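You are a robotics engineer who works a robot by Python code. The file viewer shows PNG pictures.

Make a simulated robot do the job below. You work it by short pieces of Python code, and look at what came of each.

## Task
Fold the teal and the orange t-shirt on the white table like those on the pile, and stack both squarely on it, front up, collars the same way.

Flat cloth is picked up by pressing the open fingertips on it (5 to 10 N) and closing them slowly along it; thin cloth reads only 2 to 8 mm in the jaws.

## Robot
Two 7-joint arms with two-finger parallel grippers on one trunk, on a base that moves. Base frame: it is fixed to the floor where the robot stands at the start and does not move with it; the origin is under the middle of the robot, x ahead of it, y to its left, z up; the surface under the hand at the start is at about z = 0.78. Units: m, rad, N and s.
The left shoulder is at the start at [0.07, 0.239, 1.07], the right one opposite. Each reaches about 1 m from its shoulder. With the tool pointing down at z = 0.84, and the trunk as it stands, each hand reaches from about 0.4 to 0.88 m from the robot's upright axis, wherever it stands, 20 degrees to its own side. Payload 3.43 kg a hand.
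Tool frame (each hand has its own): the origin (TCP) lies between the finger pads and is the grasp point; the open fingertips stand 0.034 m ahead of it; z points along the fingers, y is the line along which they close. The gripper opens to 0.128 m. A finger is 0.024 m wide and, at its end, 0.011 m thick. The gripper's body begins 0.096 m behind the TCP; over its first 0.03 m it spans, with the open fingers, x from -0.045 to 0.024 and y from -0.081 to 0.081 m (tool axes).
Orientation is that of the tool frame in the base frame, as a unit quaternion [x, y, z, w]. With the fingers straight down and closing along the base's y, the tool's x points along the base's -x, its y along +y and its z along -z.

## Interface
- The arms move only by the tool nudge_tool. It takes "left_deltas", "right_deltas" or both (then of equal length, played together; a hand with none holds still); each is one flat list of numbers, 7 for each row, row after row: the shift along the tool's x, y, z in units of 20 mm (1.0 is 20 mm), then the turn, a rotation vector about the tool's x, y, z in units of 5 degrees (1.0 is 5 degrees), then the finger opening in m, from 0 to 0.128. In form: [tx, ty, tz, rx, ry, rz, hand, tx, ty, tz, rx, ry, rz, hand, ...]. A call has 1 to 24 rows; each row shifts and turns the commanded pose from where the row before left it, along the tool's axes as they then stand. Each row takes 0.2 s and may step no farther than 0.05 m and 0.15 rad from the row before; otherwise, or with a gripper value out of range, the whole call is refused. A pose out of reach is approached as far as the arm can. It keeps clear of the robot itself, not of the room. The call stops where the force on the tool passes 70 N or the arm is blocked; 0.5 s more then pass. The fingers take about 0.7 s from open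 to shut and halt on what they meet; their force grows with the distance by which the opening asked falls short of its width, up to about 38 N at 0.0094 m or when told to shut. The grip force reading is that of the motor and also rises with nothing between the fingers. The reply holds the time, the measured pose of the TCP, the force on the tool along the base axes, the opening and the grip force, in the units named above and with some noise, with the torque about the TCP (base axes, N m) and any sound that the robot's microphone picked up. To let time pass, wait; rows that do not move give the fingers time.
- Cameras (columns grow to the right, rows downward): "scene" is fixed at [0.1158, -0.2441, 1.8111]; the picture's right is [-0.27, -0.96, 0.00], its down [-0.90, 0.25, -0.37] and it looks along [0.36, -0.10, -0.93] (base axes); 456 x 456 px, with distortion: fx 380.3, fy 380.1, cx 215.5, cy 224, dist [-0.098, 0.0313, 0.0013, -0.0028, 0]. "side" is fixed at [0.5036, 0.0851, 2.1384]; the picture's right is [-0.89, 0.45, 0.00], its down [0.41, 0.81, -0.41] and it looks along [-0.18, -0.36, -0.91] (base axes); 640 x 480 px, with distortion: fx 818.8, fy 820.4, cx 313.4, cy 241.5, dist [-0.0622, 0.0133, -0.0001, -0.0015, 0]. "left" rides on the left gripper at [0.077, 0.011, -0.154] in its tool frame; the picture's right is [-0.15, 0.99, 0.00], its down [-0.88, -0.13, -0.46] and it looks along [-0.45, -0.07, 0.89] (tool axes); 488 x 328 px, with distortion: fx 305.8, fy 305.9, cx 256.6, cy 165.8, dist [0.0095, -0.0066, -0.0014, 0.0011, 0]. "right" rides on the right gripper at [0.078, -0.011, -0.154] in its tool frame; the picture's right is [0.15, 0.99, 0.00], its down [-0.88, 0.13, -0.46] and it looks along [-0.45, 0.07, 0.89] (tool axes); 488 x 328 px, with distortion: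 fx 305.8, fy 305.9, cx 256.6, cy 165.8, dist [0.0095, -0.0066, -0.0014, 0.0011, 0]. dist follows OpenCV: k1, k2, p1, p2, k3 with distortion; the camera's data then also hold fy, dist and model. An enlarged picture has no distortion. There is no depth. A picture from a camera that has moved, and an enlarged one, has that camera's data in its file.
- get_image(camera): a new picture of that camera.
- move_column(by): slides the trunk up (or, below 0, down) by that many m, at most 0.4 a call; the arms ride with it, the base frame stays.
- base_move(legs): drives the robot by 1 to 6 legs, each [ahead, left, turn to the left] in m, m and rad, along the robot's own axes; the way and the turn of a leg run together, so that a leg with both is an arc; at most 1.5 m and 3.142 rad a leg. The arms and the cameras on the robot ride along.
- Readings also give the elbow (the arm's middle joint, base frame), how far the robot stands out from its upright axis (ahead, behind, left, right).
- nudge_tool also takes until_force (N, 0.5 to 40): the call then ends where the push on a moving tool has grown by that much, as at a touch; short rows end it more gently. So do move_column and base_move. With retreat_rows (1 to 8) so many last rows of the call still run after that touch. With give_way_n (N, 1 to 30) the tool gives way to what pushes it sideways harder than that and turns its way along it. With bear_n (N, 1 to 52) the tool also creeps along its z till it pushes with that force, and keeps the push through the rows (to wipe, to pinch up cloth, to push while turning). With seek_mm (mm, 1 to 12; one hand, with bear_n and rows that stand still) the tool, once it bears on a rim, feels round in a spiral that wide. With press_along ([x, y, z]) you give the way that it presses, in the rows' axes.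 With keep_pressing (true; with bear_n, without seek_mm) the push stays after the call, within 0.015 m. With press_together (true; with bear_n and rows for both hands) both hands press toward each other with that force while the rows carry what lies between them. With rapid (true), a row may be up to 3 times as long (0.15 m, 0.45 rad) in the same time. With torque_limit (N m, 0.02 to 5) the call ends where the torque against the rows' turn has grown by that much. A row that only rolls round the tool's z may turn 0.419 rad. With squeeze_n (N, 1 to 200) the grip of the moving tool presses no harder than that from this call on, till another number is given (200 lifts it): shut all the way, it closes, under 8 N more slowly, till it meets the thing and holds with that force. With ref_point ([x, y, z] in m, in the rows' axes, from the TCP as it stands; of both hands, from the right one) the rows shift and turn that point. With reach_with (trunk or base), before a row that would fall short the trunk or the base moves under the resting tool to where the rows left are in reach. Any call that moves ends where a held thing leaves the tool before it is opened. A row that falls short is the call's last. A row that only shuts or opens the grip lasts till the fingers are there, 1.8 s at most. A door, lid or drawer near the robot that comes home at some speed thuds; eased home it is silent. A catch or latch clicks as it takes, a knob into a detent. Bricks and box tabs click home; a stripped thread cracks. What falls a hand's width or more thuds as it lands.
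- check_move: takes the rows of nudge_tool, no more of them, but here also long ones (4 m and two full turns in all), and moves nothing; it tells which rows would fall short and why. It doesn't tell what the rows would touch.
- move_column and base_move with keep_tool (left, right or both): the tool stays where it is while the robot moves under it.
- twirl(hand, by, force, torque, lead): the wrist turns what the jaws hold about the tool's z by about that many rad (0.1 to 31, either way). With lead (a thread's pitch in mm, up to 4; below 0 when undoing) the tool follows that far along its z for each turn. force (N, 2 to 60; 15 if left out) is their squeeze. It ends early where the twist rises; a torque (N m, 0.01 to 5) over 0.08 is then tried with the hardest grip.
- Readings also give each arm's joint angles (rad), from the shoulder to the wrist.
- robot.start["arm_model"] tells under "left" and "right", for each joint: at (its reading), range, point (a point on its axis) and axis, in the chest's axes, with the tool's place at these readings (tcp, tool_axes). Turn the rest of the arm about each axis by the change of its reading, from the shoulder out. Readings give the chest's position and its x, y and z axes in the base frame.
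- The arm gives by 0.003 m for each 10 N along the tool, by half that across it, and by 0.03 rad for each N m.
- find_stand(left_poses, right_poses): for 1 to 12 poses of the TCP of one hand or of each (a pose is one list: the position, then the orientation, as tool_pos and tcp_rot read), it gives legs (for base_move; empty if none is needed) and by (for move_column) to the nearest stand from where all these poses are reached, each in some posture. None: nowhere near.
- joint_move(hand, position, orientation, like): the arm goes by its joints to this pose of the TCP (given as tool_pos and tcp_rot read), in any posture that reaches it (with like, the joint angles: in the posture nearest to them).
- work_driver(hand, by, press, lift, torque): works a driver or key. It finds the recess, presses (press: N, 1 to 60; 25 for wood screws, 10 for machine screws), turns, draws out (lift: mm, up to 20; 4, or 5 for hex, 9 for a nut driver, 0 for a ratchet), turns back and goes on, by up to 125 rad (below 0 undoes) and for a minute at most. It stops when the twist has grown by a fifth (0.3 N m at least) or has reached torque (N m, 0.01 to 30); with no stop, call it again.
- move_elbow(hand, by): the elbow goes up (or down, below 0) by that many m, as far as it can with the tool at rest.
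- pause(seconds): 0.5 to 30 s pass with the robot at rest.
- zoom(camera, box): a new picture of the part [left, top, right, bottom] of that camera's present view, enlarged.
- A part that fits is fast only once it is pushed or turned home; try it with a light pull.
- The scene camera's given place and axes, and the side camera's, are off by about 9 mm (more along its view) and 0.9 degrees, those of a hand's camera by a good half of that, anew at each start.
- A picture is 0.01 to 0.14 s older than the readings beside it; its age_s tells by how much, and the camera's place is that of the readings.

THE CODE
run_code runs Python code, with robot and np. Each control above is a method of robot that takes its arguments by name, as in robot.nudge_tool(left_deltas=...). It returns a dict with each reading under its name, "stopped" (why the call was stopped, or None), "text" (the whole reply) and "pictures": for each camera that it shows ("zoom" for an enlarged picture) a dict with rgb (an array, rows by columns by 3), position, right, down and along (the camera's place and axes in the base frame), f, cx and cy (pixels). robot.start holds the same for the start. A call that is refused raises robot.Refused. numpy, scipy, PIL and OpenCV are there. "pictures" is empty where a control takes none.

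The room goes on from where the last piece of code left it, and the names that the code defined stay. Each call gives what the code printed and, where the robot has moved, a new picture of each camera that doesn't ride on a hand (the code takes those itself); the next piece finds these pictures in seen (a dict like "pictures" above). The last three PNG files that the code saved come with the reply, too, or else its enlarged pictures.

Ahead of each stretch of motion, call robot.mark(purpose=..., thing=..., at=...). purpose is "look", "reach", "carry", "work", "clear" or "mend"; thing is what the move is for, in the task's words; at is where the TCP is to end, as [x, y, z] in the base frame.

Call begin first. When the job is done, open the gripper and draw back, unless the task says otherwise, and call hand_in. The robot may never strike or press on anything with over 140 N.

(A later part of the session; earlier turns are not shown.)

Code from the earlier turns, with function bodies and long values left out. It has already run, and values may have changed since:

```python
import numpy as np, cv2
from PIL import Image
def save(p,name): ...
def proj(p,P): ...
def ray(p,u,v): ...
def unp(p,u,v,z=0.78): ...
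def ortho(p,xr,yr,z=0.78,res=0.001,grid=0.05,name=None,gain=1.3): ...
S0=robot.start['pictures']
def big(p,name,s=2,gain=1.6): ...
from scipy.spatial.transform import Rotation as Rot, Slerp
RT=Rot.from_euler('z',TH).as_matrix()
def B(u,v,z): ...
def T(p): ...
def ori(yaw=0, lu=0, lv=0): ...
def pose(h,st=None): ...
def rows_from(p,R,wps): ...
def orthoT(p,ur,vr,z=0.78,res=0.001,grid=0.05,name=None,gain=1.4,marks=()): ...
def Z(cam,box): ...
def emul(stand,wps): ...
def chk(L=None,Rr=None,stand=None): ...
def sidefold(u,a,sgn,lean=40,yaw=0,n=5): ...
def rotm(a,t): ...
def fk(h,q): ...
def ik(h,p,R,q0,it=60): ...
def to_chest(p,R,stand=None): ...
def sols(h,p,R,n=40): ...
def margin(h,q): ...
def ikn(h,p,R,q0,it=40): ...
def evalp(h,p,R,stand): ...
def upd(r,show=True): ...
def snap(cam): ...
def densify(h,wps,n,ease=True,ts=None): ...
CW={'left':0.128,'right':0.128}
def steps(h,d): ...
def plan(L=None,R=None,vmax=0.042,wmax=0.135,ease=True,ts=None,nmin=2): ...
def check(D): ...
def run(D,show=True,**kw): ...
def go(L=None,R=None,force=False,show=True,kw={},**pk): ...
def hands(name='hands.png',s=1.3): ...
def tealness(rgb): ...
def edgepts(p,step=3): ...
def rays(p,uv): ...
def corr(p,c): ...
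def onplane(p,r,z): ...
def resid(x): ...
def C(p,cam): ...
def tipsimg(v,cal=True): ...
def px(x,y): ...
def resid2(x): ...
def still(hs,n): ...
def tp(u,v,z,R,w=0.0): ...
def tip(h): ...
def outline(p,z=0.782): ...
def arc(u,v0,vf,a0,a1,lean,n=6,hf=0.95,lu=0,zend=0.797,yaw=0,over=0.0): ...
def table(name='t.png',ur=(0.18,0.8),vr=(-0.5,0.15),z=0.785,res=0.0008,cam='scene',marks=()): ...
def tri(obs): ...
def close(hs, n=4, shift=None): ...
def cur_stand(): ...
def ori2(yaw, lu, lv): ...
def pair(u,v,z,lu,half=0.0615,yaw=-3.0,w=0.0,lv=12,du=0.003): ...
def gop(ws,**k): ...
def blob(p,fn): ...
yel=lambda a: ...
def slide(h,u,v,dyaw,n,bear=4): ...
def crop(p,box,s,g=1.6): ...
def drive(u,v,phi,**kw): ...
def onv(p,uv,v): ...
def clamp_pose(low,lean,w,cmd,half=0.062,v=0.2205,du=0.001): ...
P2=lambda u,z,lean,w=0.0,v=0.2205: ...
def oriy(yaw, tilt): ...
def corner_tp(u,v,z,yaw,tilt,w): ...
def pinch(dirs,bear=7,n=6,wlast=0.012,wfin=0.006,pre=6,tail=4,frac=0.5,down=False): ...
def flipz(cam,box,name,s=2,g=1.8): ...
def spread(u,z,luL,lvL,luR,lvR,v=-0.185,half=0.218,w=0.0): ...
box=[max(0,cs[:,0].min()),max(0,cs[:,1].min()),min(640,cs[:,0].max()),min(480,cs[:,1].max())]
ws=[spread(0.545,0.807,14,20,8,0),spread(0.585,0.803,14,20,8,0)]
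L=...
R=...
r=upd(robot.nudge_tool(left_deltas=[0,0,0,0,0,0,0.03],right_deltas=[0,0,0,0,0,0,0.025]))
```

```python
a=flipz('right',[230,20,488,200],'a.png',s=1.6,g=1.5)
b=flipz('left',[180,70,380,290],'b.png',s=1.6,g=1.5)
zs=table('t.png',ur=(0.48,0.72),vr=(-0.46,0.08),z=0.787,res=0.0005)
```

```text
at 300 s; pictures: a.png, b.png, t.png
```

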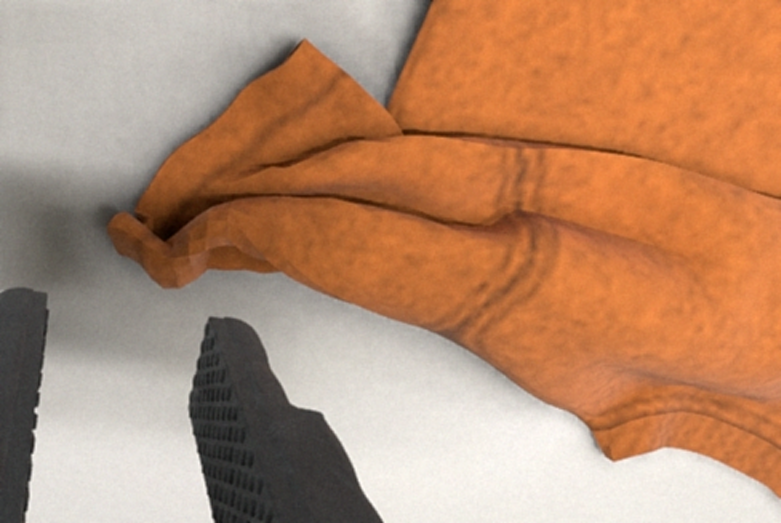

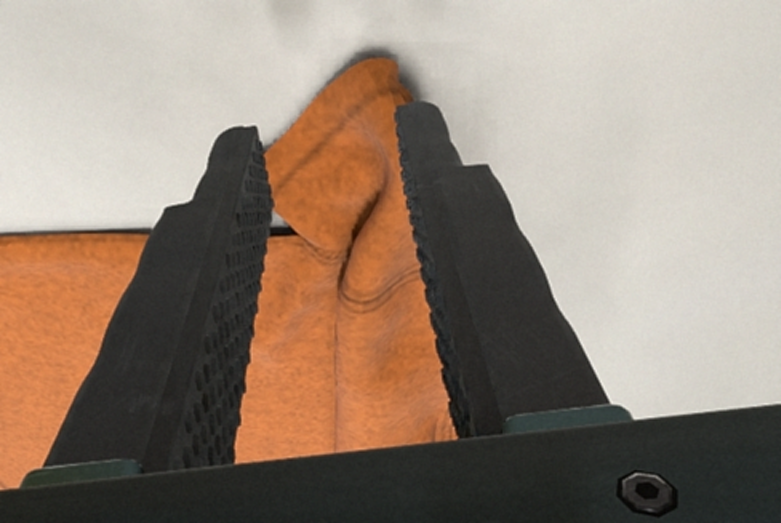

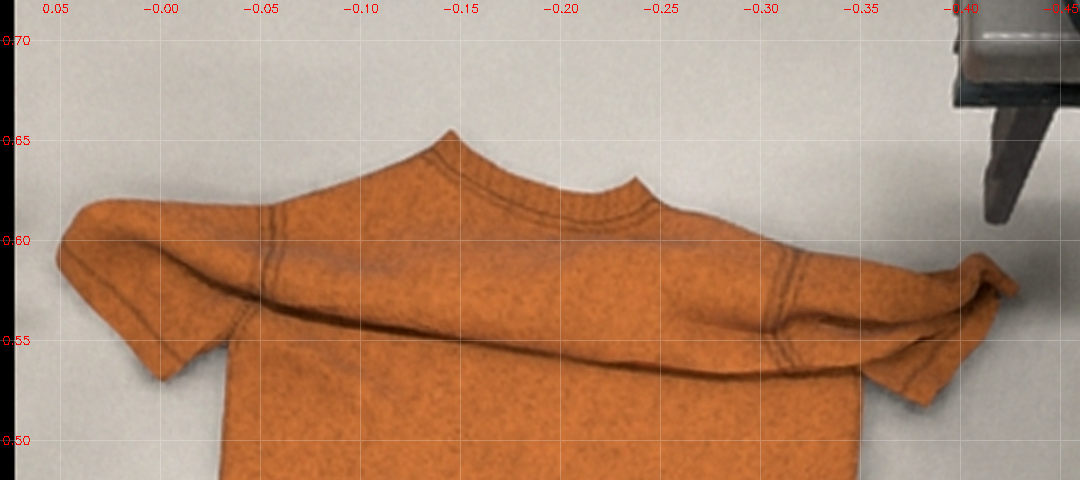

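```python
print(r['text'])
orthoT(C(S0['scene'],'scene') if 'scene' in S0 else None,(0.15,0.85),(-0.9,0.36),z=0.785,res=0.0012,name='init.png')
st=(-0.088,-0.01,-14,0)
for h in('right','left'):
  for lu in (0,-10,-20):
    out=[]
    for u,yaw in((0.62,-11),(0.72,0)):
        p,R,w=tp(u,-0.19,0.783,ori(yaw,lu,0))
        q,mg=evalp(h,p,R,st); out.append((None if q is None else np.round(q,2),np.round(mg,2)))
    print(h,lu,out)
```

```text
t: 298.8
left_tool_pos: [0.5914, -0.0491, 0.8342]
left_tcp_rot: [0.73, 0.65, -0.208, 0.024]
left_force: [-1.8, 0.7, -0.7]
left_mean force: [-1.71, 0.56, -0.79]
left_wrist_torque: [-0.15, -0.28, 0.17]
left_width: 0.0299
left_finger_force: 0.1
left_joint angles: [1.525, 0.672, -1.524, 1.286, 1.936, -1.461, -0.698]
left_elbow: [0.443, 0.292, 1.052]
right_tool_pos: [0.5181, -0.4922, 0.8366]
right_tcp_rot: [0.078, 0.994, 0.005, -0.072]
right_force: [0.1, 0.2, 0.2]
right_mean force: [-0.05, 0.34, 0.4]
right_wrist_torque: [-0.03, -0.01, 0.0]
right_width: 0.0248
right_finger_force: 0.1
right_joint angles: [1.618, 0.194, -1.721, 0.546, 1.728, -1.676, 0.106]
right_elbow: [0.212, -0.446, 1.082]
left joints allow a turn about the tool's z of: [2.269, -4.014]
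right joints allow a turn about the tool's z of: [2.967, -2.967]
trunk travel left (down, up): [-0.547, 0.393]
robot x, y, heading: [-0.1334, 0.016, -0.395]
stands out: [0.88, 0.3, 0.56, 0.36]
chest position: [-0.1288, 0.0116, 1.0663]
chest axes: [[0.9227, -0.3855, -0.0053], [0.3855, 0.9227, -0.0007], [0.0052, -0.0014, 1.0]]
right 0 [(array([ 1.56,  0.1 , -1.61,  1.  ,  1.59, -1.53,  0.85]), np.float64(0.45)), (array([ 1.54, -0.18, -1.52,  0.33,  1.5 , -1.55,  0.27]), np.float64(-0.18))]
right -10 [(array([ 1.56,  0.2 , -1.63,  1.26,  1.46, -1.4 ,  1.02]), np.float64(0.61)), (array([ 1.52, -0.11, -1.49,  0.51,  1.41, -1.41,  0.37]), np.float64(0.15))]
right -20 [(array([ 1.54,  0.28, -1.62,  1.47,  1.26, -1.32,  1.19]), np.float64(0.69)), (array([ 1.48,  0.07, -1.49,  0.94,  1.25, -1.3 ,  0.65]), np.float64(0.41))]
left 0 [(array([ 1.56,  0.07, -1.61,  0.97,  1.59, -1.53,  0.95]), np.float64(0.43)), (array([ 1.54, -0.14, -1.52,  0.33,  1.5 , -1.55,  0.71]), np.float64(-0.12))]
left -10 [(array([ 1.57,  0.13, -1.64,  1.2 ,  1.43, -1.47,  1.14]), np.float64(0.53)), (array([ 1.53, -0.06, -1.52,  0.57,  1.37, -1.45,  0.89]), np.float64(0.19))]
left -20 [(array([ 1.57,  0.16, -1.68,  1.38,  1.25, -1.44,  1.31]), np.float64(0.56)), (array([ 1.51,  0.06, -1.55,  0.92,  1.2 , -1.4 ,  1.14]), np.float64(0.4))]
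at 300 s; pictures: init.png
```

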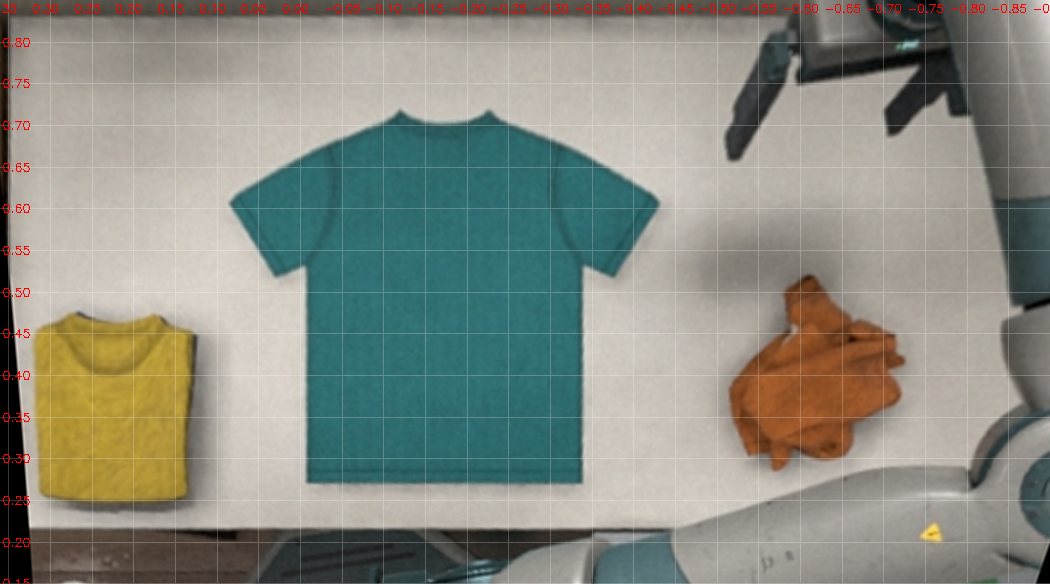

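```python
robot.mark(purpose='reach',thing='orange t-shirt collar',at=list(map(float,B(0.619,-0.1915,0.825))))
drive(-0.095,-0.01,-14)
Rr=ori(-11,-14,0)
go([tp(0.61,0.09,0.875,ori(-45,-5,5),0.04),tp(0.60,0.09,0.875,ori(0,-10,0),0.04)],
   [tp(0.627,-0.25,0.865,Rr,0.09),tp(0.627,-0.1915,0.835,Rr,0.10)])
pl,pr=hands()
pc=C(pr,'right')
im=orthoT(pc,(0.52,0.70),(-0.32,-0.06),z=0.785,res=0.0004,name='t.png',marks=[(0.626,-0.137),(0.604,-0.246)])
print(tip('right'))
```

```text
t 301.8 stop=None
 l uvz [0.6228 0.0766 0.9038] w 0.0349 grip 0.1 F [-1.4  0.1 -0.4] q [ 1.66  0.76 -1.55  1.44  1.85 -1.51 -0.63]
 r uvz [ 0.6143 -0.4309  0.9043] w 0.0349 grip 0.1 F [-0.4  0.   0.5] q [ 1.73  0.37 -1.72  0.86  1.74 -1.59  0.25]
[-9.5000e-02 -1.0000e-02 -1.4047e+01 -2.0000e-03]
t 306.1 stop=None
 l uvz [0.5951 0.0901 0.9077] w 0.0410 grip 0.1 F [ 0.3 -0.7  0.3] q [ 1.79  0.77 -1.69  1.76  1.57 -1.51  1.23]
 r uvz [ 0.6203 -0.1913  0.8675] w 0.0990 grip 0.1 F [-1.  -1.   0.7] q [ 1.72  0.21 -1.74  1.3   1.55 -1.31  1.05]
[ 0.62856435 -0.19138528  0.83452891]
at 306 s; pictures: scene, side, hands.png, t.png
```

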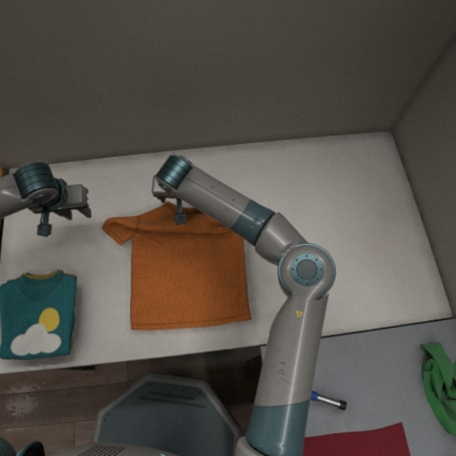

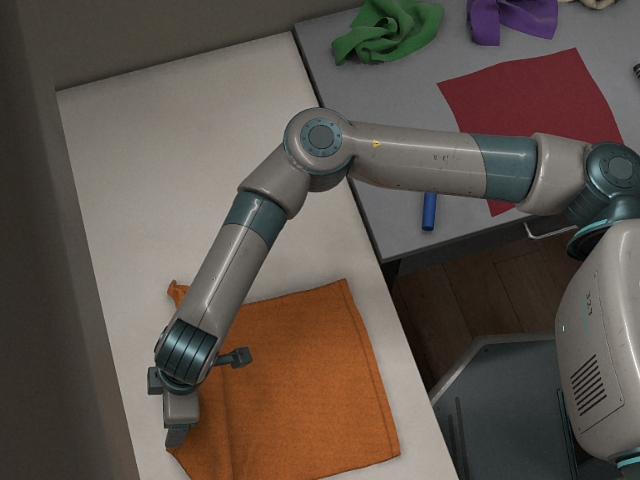

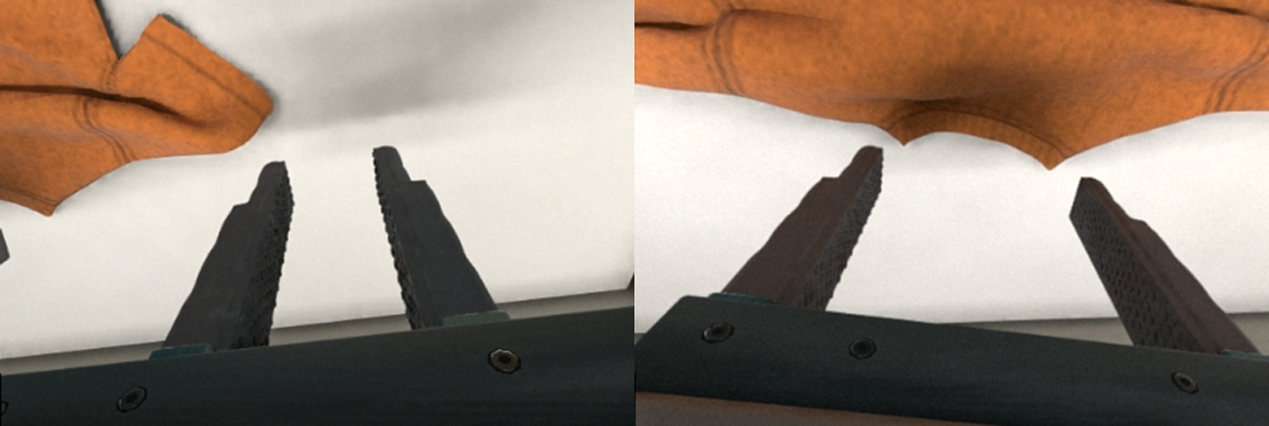

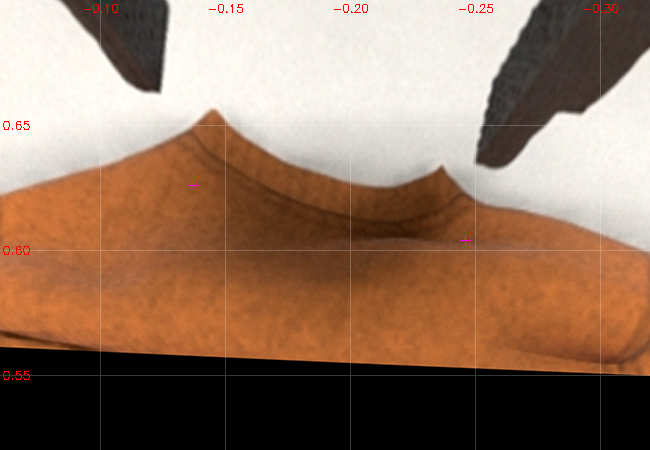

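```python
go(None,[tp(0.632,-0.1905,0.815,Rr,0.10),tp(0.632,-0.1905,0.792,Rr,0.10)],vmax=0.02)
def slide2(h,du,dv,dyaw,n,bear=4,pre=0):
    p,R=pose(h); t0=p+0.034*R[:,2]; wps=[]
    for s in np.arange(1,n+1)/n:
        s=0.6*s+0.4*(0.5-0.5*np.cos(np.pi*s))
        Rn=Rot.from_euler('z',dyaw*s,degrees=True).as_matrix()@R
        wps.append((t0+RT@np.array([du,dv,0])*s-0.034*Rn[:,2],Rn,CW[h]))
    rows=[0,0,0,0,0,0,CW[h]]*pre+list(rows_from(p,R,wps))
    return upd(robot.nudge_tool(**{h+'_deltas':rows},bear_n=bear,press_along=list(map(float,R.T@np.array([0,0,-1.])))))
robot.mark(purpose='work',thing='smooth the orange t-shirt',at=list(map(float,B(0.685,-0.19,0.818))))
slide2('right',0.06,0.002,8,7,bear=4,pre=4)
print(tip('right'))
zs=table('t.png',ur=(0.18,0.8),vr=(-0.55,0.15),z=0.785)
pl,pr=hands()
sz=flipz('side',box,'s.png',s=1.5,g=1.4)
```

```text
t 307.2 stop=None
 l uvz [0.5951 0.0902 0.9079] w 0.0410 grip 0.0 F [ 0.  -0.8  0.5] q [ 1.8   0.77 -1.69  1.76  1.57 -1.52  1.23]
 r uvz [ 0.6241 -0.1909  0.8253] w 0.0990 grip 0.1 F [-1.  -1.2  0.7] q [ 1.67  0.2  -1.77  1.28  1.52 -1.26  1.06]
t 309.9 stop=None
 l uvz [0.5949 0.0903 0.9078] w 0.0410 grip 0.1 F [ 0.1 -0.7  0.6] q [ 1.8   0.77 -1.69  1.76  1.57 -1.52  1.23]
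 r uvz [ 0.6841 -0.1898  0.8204] w 0.0990 grip 0.1 F [-1.6 -1.2  4.6] q [ 1.61  0.06 -1.71  0.91  1.58 -1.27  0.66]
[ 0.69204284 -0.18868517  0.78735269]
at 310 s; pictures: scene, side, t.png, hands.png, s.png
```

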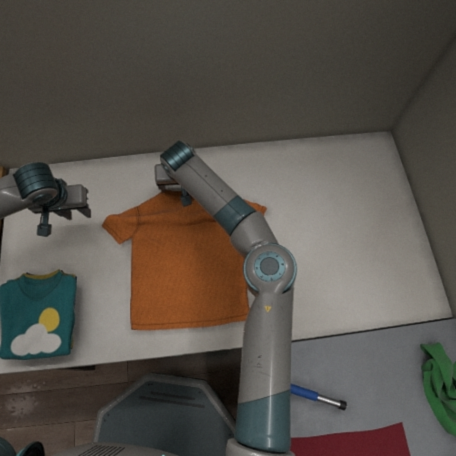

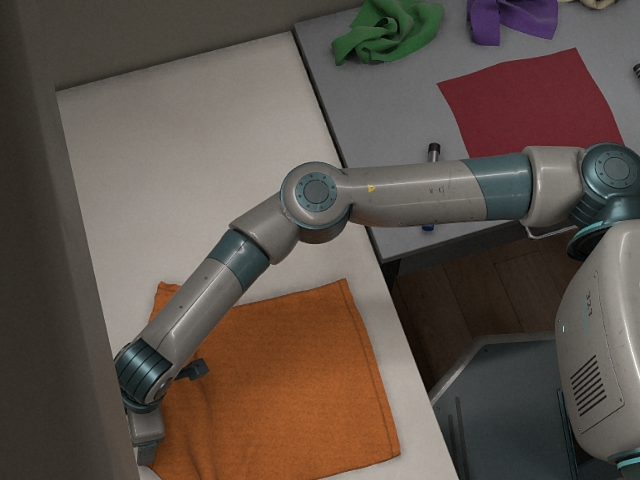

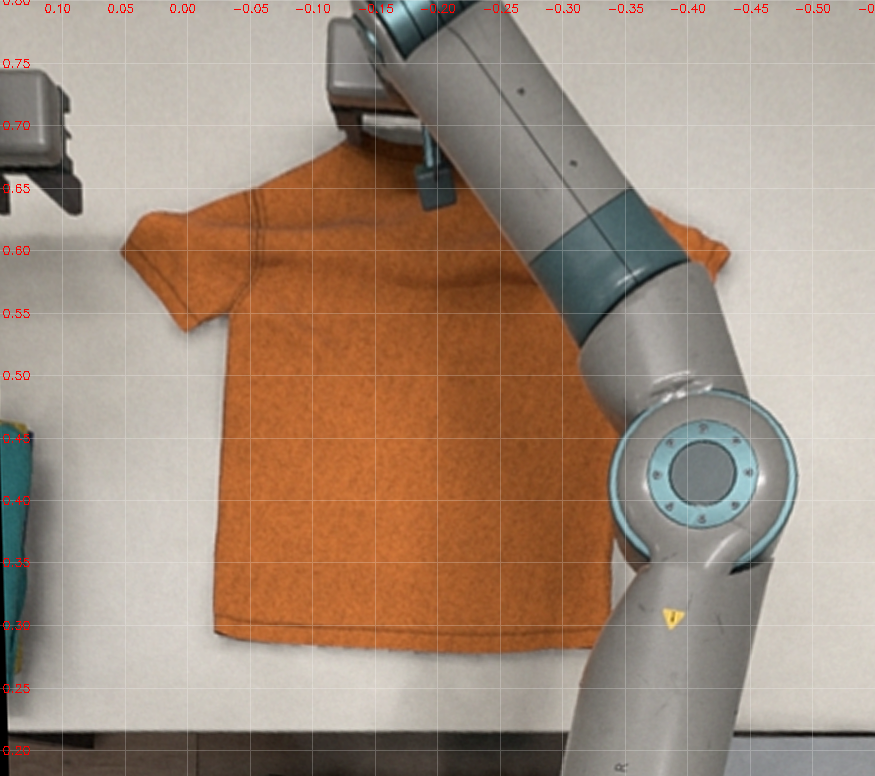

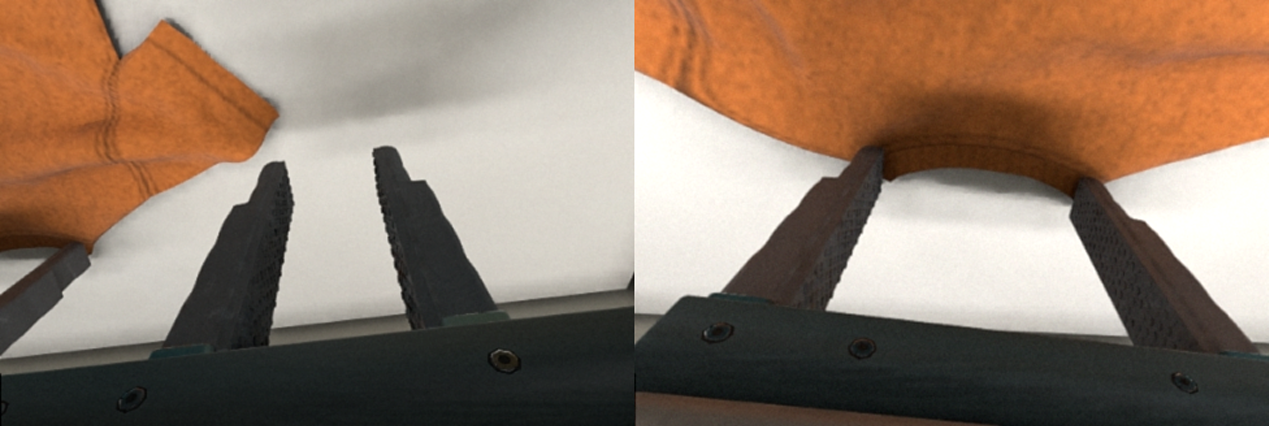

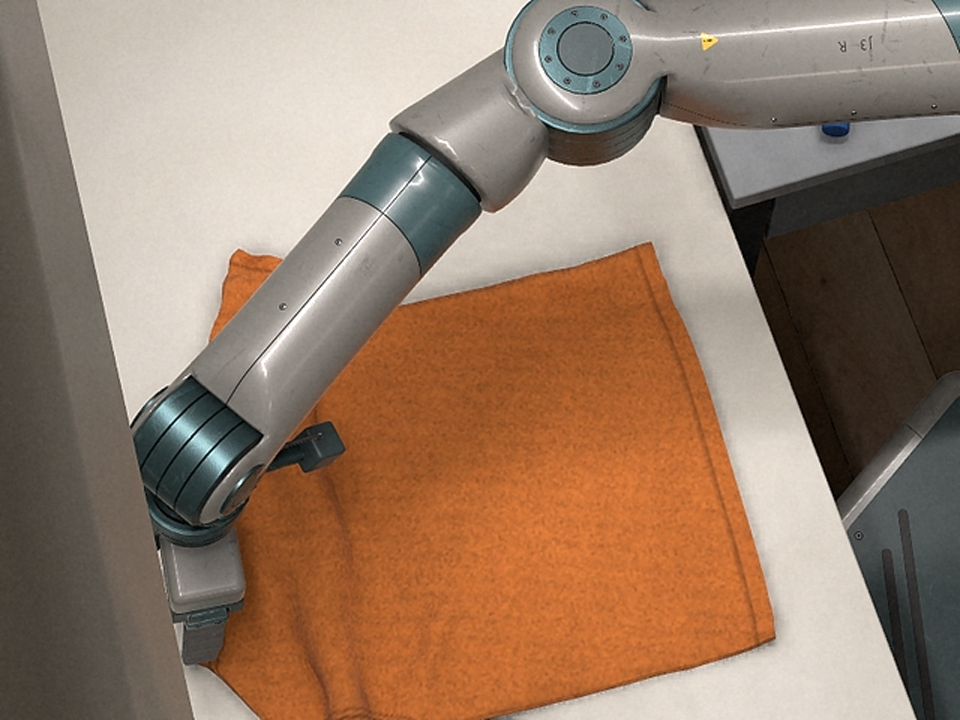

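```python
robot.mark(purpose='work',thing='smooth the orange t-shirt',at=list(map(float,B(0.716,-0.19,0.818))))
def slide3(h,du,dv,dyaw,n,w1,bear=4,pre=0):
    p,R=pose(h); t0=p+0.034*R[:,2]; wps=[]; w0=CW[h]
    for s in np.arange(1,n+1)/n:
        s=0.6*s+0.4*(0.5-0.5*np.cos(np.pi*s))
        Rn=Rot.from_euler('z',dyaw*s,degrees=True).as_matrix()@R
        wps.append((t0+RT@np.array([du,dv,0])*s-0.034*Rn[:,2],Rn,w0+(w1-w0)*s))
    rows=[0,0,0,0,0,0,CW[h]]*pre+list(rows_from(p,R,wps))
    r=upd(robot.nudge_tool(**{h+'_deltas':rows},bear_n=bear,press_along=list(map(float,R.T@np.array([0,0,-1.])))))
    CW[h]=w1; return r
slide3('right',0.032,0.0,2,4,0.113,bear=4,pre=1)
print(tip('right'))
zs=table('t.png',ur=(0.18,0.8),vr=(-0.55,0.15),z=0.785)
pl,pr=hands()
sz=flipz('side',box,'s.png',s=1.5,g=1.4)
```

```text
t 311.4 stop=None
 l uvz [0.595  0.0902 0.9077] w 0.0410 grip 0.0 F [ 0.  -0.3  0.5] q [ 1.8   0.77 -1.69  1.76  1.57 -1.52  1.23]
 r uvz [ 0.7165 -0.1895  0.8206] w 0.1130 grip 0.0 F [-1.9 -1.   4.1] q [ 1.58 -0.06 -1.68  0.61  1.6  -1.29  0.45]
[ 0.72431363 -0.18816461  0.78753955]
at 311 s; pictures: scene, side, t.png, hands.png, s.png
```

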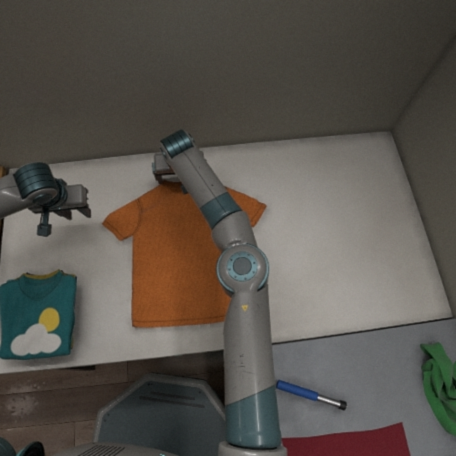

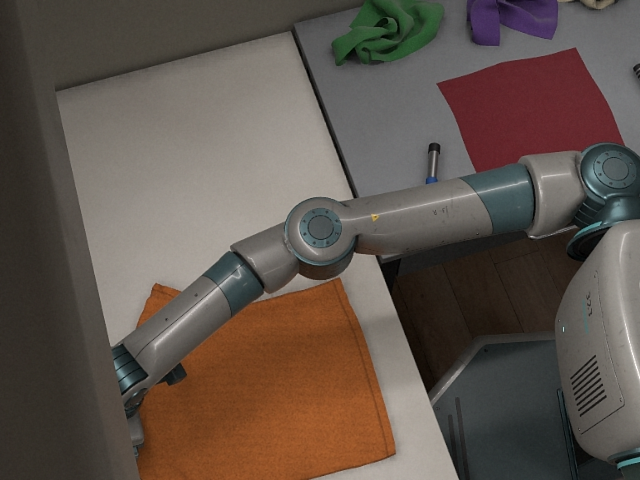

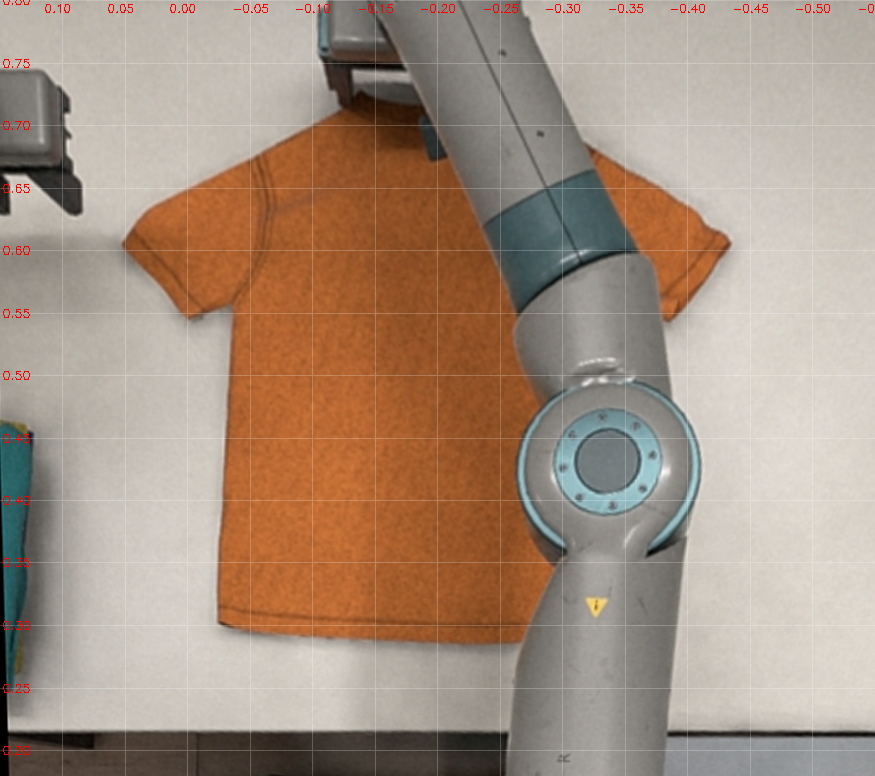

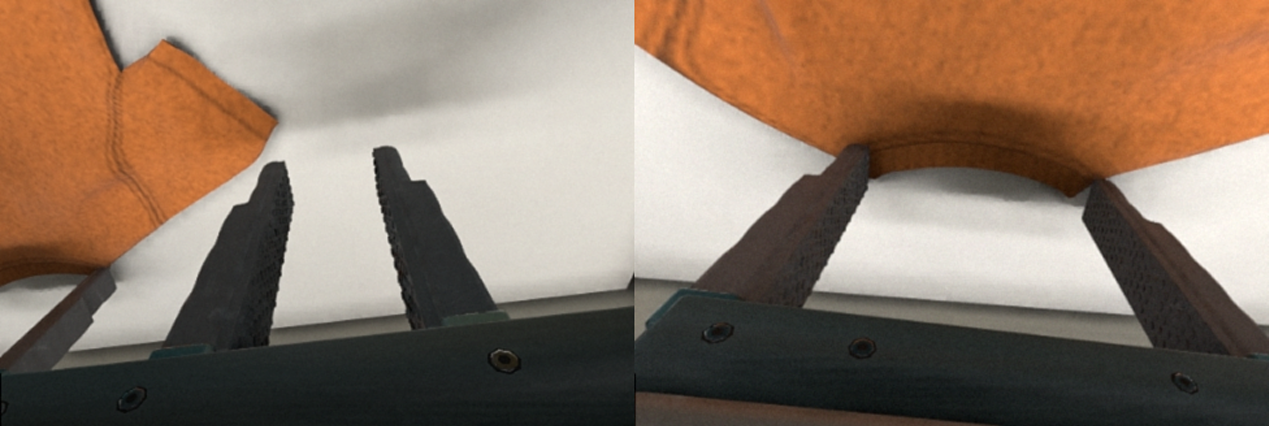

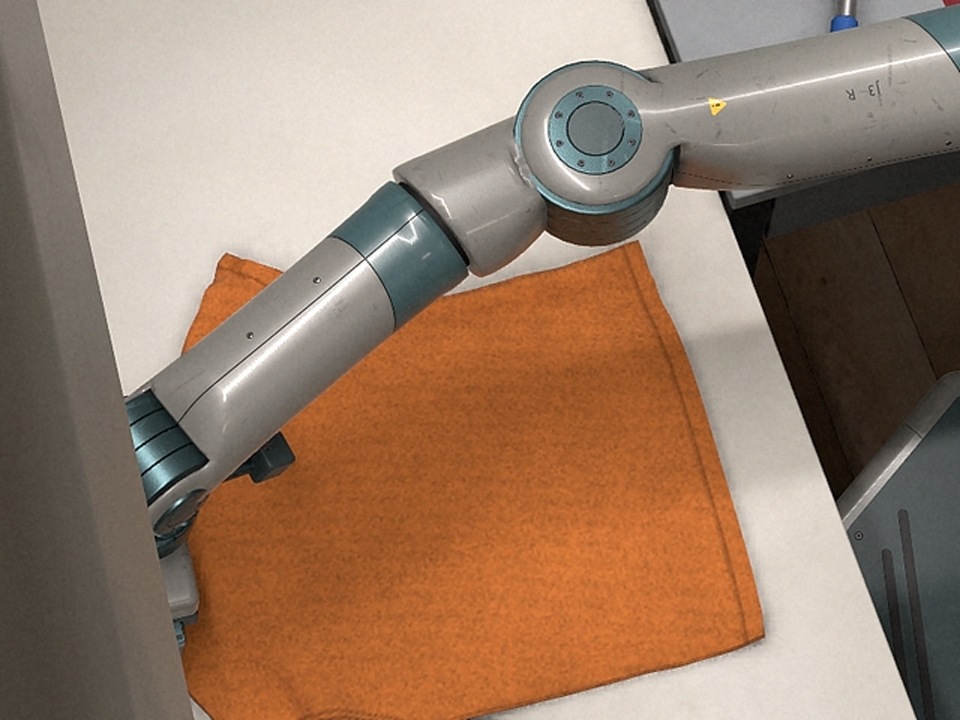

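```python
robot.mark(purpose='reach',thing='orange t-shirt left edge',at=list(map(float,B(0.32,-0.06,0.875))))
t0=tip('right'); p,Rn=pose('right')
go([tp(0.60,0.09,0.875,ori(0,-10,0),0.04),tp(0.60,0.085,0.872,ori(0,-10,0),0.04),tp(0.605,0.05,0.86,ori(0,-10,0),0.04),tp(0.605,0.03,0.845,ori(0,-10,0),0.04)],
   [tp(t0[0],t0[1],0.81,Rn,0.113),tp(0.68,-0.18,0.86,ori(0,-12,0),0.09),tp(0.42,-0.10,0.87,ori(0,-3,0),0.05),tp(0.32,-0.06,0.845,ori(0,0,0),0.04)])
zs=table('t.png',ur=(0.22,0.8),vr=(-0.5,0.12),z=0.785,res=0.0006)
pl,pr=hands()
sz=flipz('side',box,'s.png',s=1.5,g=1.4)
```

```text
t 315.3 stop=None
 l uvz [0.5991 0.0305 0.8788] w 0.0410 grip 0.2 F [ 0.2 -0.4  0.7] q [ 1.75  0.64 -1.71  1.7   1.54 -1.47  1.3 ]
 r uvz [ 0.3189 -0.0607  0.8759] w 0.0389 grip 0.1 F [-0.4 -0.8  0.4] q [ 1.78  0.17 -1.65  2.08  1.72 -1.43  1.65]
  off right [-0.0011 -0.0007 -0.0031] 0.5
at 315 s; pictures: scene, side, t.png, hands.png, s.png
```

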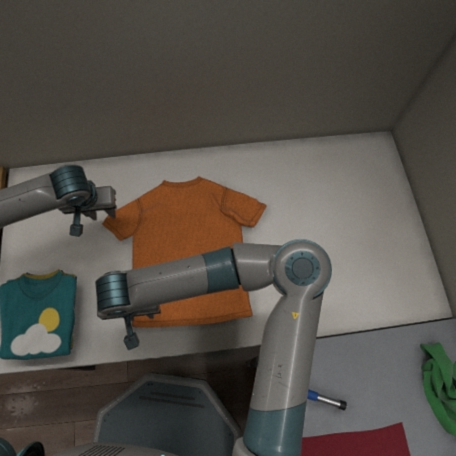

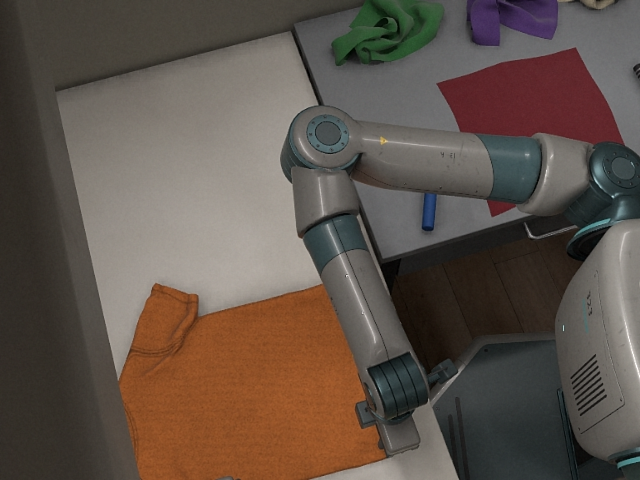

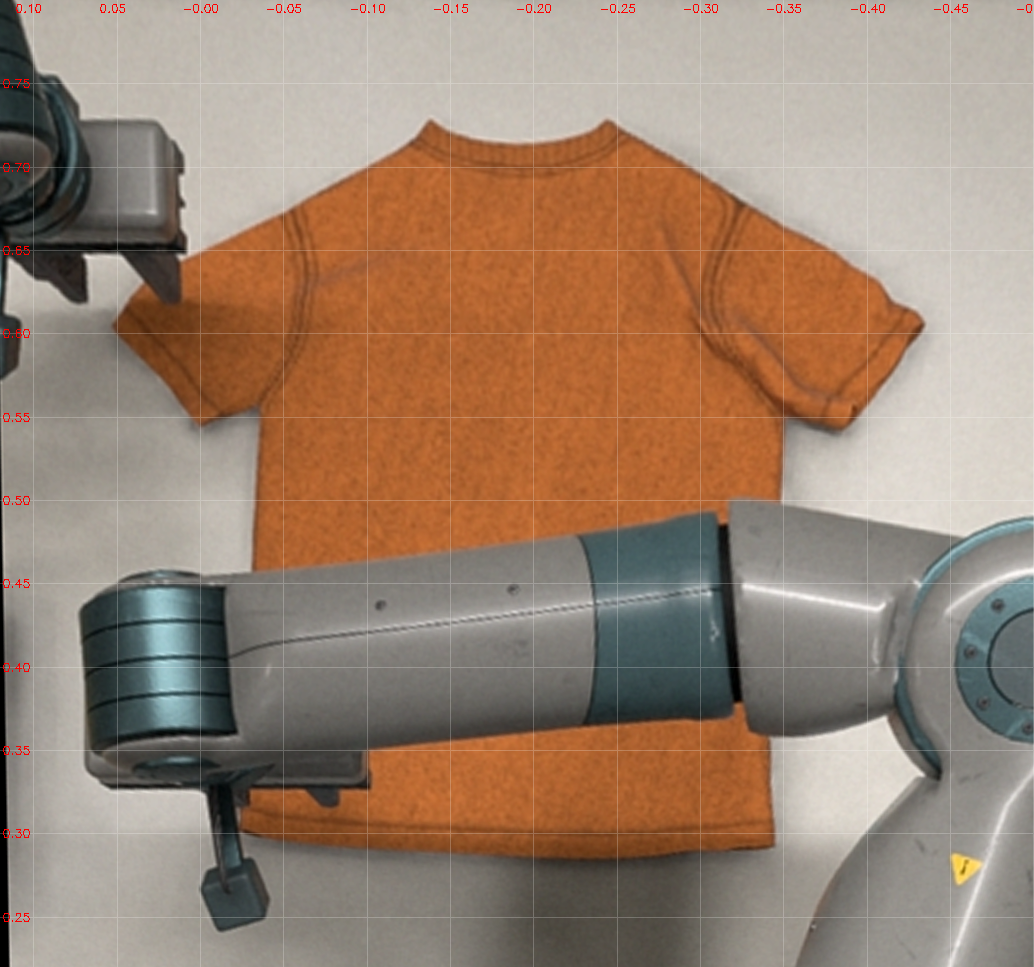

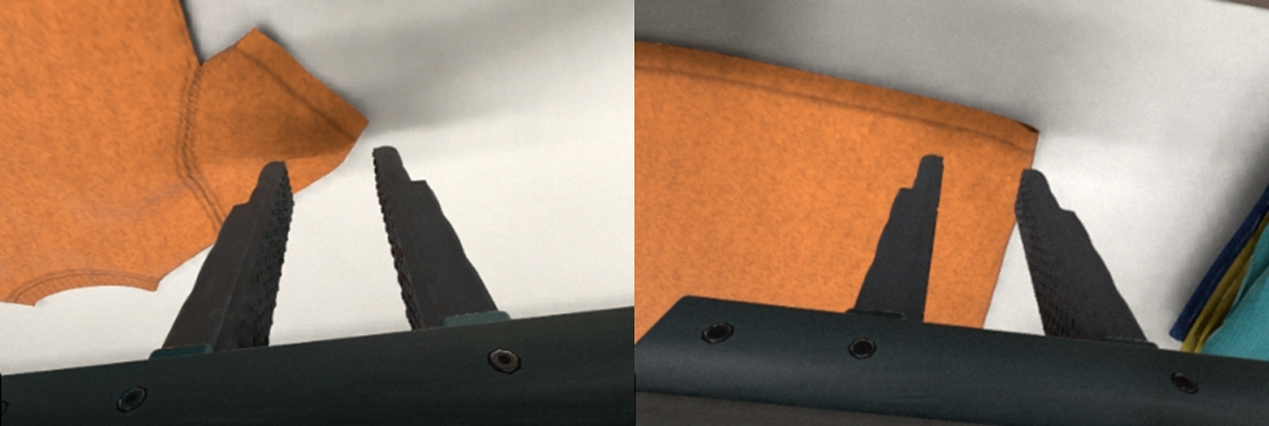

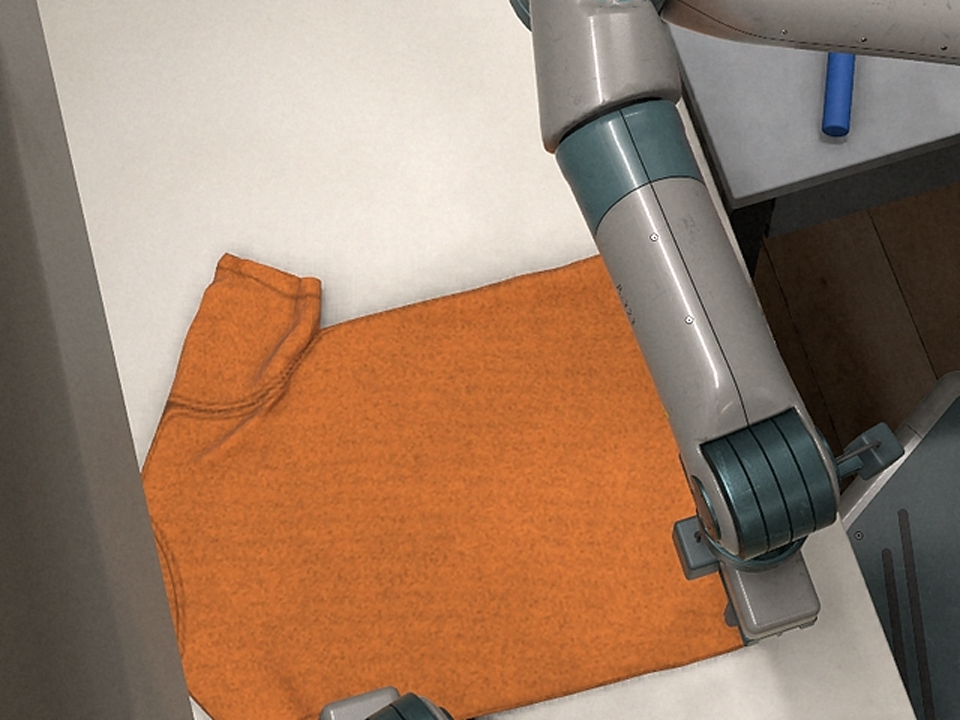

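```python
import linecache
fn=pinch.__code__.co_filename; print(fn)
ks=[k for k in linecache.cache if k[:5]==fn[:5]]
print(len(ks),ks[:3],ks[-3:])
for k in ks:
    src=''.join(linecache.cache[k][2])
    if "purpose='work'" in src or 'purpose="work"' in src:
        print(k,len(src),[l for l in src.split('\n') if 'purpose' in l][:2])
```

```text
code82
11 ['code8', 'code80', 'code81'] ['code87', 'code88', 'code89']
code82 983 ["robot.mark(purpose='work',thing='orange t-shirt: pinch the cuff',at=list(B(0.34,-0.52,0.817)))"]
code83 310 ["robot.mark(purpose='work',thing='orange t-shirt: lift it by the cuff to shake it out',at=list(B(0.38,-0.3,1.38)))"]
at 315 s; pictures: none, as the robot has not moved
```

```python
ks=[k for k in linecache.cache if k.startswith('code')]
print(len(ks))
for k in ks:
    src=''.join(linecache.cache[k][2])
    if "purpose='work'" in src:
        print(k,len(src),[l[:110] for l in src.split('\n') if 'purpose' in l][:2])
```

```text
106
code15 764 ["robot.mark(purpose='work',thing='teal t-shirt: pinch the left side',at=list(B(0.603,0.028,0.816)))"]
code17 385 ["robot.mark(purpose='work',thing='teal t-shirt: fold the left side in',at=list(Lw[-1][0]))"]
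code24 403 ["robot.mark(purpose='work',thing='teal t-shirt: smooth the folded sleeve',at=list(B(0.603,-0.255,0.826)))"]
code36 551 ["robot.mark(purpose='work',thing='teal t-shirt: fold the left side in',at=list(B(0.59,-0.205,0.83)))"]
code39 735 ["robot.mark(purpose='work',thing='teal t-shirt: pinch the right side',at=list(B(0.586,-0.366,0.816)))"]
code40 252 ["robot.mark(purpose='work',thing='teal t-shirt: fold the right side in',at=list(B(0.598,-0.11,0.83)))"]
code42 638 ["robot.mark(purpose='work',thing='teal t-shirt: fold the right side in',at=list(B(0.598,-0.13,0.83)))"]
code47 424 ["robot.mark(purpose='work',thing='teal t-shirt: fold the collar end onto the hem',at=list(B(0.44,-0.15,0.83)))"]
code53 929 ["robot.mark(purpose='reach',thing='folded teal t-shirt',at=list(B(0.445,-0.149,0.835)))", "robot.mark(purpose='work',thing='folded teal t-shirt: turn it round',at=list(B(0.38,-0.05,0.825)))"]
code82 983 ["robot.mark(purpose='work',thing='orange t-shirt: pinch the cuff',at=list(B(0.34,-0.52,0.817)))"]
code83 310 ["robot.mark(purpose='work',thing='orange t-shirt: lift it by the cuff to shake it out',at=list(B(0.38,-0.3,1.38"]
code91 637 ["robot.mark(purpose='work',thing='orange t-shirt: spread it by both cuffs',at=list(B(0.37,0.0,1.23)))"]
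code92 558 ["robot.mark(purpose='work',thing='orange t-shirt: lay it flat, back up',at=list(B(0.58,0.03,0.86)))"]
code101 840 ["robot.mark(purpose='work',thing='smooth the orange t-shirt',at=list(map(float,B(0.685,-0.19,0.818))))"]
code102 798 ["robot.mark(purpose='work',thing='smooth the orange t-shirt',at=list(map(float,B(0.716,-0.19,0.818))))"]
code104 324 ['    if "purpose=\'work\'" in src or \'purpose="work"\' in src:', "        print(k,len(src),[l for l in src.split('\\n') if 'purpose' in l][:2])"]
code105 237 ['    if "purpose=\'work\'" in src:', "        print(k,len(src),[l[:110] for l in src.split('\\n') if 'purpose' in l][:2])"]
at 315 s; pictures: none, as the robot has not moved
```

```python
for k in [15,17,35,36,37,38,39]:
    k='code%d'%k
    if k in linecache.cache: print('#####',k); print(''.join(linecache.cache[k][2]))
a=orthoT(C(pl,'left'),(0.53,0.68),(-0.08,0.08),z=0.783,res=0.0003,grid=0.02,gain=1.5,marks=[tip('left')])
b=orthoT(C(pr,'right'),(0.25,0.40),(-0.14,0.02),z=0.783,res=0.0003,grid=0.02,gain=1.5,marks=[tip('right')])
Image.fromarray(np.hstack([a[:500,:530],b[:500,:530]])).save('a.png')
```

```text
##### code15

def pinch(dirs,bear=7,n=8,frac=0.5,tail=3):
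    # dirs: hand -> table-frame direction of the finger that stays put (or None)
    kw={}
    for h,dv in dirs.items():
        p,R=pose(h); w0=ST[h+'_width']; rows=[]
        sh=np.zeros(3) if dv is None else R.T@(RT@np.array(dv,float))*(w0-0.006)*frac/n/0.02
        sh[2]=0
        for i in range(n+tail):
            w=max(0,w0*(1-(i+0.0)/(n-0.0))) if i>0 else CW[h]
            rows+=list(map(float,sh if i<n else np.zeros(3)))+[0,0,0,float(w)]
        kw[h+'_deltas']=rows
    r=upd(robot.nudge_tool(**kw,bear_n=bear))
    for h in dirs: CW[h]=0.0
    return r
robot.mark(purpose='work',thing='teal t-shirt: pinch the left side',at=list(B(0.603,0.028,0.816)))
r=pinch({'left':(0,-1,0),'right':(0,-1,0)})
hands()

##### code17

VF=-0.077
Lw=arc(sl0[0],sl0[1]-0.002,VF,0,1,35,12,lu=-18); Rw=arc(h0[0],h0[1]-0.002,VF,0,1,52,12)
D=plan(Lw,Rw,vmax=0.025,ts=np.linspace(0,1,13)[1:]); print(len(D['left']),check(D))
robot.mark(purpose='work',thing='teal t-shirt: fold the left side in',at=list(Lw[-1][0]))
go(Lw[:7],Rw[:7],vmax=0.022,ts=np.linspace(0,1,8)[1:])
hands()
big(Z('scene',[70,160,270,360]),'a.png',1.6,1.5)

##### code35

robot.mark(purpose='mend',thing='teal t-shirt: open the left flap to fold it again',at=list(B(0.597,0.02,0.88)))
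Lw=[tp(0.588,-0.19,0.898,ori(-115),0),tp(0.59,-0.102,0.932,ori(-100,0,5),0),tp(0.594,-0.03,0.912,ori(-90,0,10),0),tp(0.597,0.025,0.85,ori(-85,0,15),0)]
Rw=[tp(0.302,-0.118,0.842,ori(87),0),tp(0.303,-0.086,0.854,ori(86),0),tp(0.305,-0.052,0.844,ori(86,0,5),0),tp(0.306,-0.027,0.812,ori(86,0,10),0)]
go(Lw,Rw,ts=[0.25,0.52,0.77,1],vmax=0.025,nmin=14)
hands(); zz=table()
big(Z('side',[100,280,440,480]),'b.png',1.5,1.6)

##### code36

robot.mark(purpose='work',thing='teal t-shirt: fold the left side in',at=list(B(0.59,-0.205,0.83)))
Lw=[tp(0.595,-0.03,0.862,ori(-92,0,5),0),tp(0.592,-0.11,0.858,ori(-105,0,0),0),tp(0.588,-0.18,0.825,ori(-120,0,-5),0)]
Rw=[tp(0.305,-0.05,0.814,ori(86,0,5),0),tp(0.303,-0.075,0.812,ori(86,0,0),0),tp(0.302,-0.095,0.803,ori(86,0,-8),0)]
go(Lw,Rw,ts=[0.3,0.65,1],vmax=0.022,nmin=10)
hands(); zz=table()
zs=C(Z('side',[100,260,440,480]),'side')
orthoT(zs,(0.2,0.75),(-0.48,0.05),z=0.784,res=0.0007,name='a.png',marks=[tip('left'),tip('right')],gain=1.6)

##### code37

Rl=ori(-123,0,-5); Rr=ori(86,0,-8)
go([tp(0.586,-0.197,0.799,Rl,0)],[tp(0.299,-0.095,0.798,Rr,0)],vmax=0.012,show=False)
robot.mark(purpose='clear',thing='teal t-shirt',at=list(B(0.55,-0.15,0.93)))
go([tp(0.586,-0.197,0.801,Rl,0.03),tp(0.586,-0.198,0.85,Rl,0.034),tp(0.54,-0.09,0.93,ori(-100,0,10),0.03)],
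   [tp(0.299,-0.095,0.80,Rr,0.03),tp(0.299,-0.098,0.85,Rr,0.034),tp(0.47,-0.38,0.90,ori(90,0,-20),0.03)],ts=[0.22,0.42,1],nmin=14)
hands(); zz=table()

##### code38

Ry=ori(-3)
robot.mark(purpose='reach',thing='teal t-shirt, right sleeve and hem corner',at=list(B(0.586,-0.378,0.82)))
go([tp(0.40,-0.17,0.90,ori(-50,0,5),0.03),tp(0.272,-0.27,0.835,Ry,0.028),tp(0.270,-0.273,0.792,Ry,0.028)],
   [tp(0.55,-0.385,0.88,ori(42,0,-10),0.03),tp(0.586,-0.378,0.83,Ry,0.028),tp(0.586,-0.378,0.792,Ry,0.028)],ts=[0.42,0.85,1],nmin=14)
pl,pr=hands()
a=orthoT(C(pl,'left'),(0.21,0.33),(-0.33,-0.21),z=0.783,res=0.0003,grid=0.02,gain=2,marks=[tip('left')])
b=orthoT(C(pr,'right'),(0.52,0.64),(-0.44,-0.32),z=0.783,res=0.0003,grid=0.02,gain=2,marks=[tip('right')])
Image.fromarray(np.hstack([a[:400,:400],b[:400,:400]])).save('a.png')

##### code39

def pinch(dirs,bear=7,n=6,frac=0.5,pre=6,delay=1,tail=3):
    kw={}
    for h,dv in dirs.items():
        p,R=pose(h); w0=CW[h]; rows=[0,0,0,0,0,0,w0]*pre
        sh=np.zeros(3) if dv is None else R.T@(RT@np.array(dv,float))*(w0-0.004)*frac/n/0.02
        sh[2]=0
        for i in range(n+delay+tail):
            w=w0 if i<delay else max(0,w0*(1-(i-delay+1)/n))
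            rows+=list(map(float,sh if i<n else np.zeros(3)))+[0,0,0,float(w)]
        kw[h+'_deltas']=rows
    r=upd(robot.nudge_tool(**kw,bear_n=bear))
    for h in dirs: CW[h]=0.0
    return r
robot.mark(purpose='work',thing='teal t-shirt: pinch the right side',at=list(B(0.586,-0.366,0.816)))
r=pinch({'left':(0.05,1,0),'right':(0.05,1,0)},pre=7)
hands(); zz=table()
at 315 s; pictures: a.png
```

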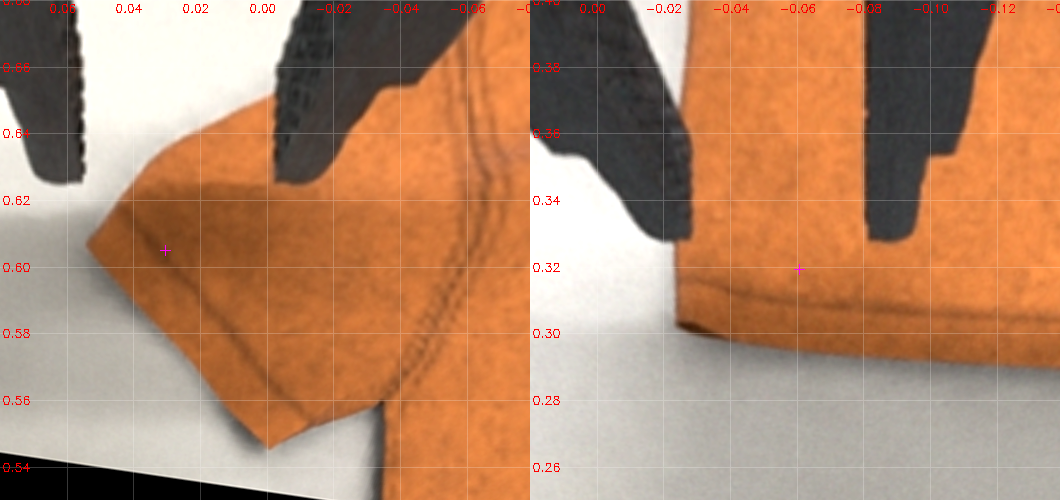

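```python
Ry=ori(-1)
robot.mark(purpose='reach',thing='orange t-shirt, left sleeve and hem corner',at=list(map(float,B(0.610,0.016,0.826))))
go([tp(0.610,0.016,0.815,Ry,0.04),tp(0.610,0.016,0.792,Ry,0.04)],[tp(0.313,-0.050,0.815,Ry,0.032),tp(0.313,-0.050,0.792,Ry,0.032)],ts=[0.6,1],nmin=6)
robot.mark(purpose='work',thing='orange t-shirt: pinch the left side',at=list(map(float,B(0.610,0.0,0.816))))
r=pinch({'left':(-0.02,-1,0),'right':(-0.02,-1,0)},pre=7,n=6,tail=5)
print(tip('left'),tip('right'))
pl,pr=hands()
```

```text
t 317.2 stop=None
 l uvz [0.6101 0.0163 0.8255] w 0.0382 grip 0.0 F [0.1 0.2 0.2] q [ 1.65  0.56 -1.71  1.49  1.64 -1.48  1.14]
 r uvz [ 0.3131 -0.05    0.8263] w 0.0328 grip 0.1 F [-0.5  0.1  0.5] q [ 1.72  0.13 -1.73  2.08  1.63 -1.38  1.71]
t 321.2 stop=None
 l uvz [ 0.6095 -0.001   0.8176] w 0.0040 grip 31.2 F [-0.1  1.4  7. ] q [ 1.63  0.53 -1.7   1.47  1.62 -1.47  1.16]
 r uvz [ 0.3122 -0.0631  0.8165] w 0.0022 grip 38.5 F [-0.2  1.8  7.4] q [ 1.7   0.16 -1.74  2.1   1.61 -1.37  1.7 ]
[ 0.60980282 -0.00099172  0.78360109] [ 0.31212975 -0.0629168   0.78250068]
at 321 s; pictures: scene, side, hands.png
```

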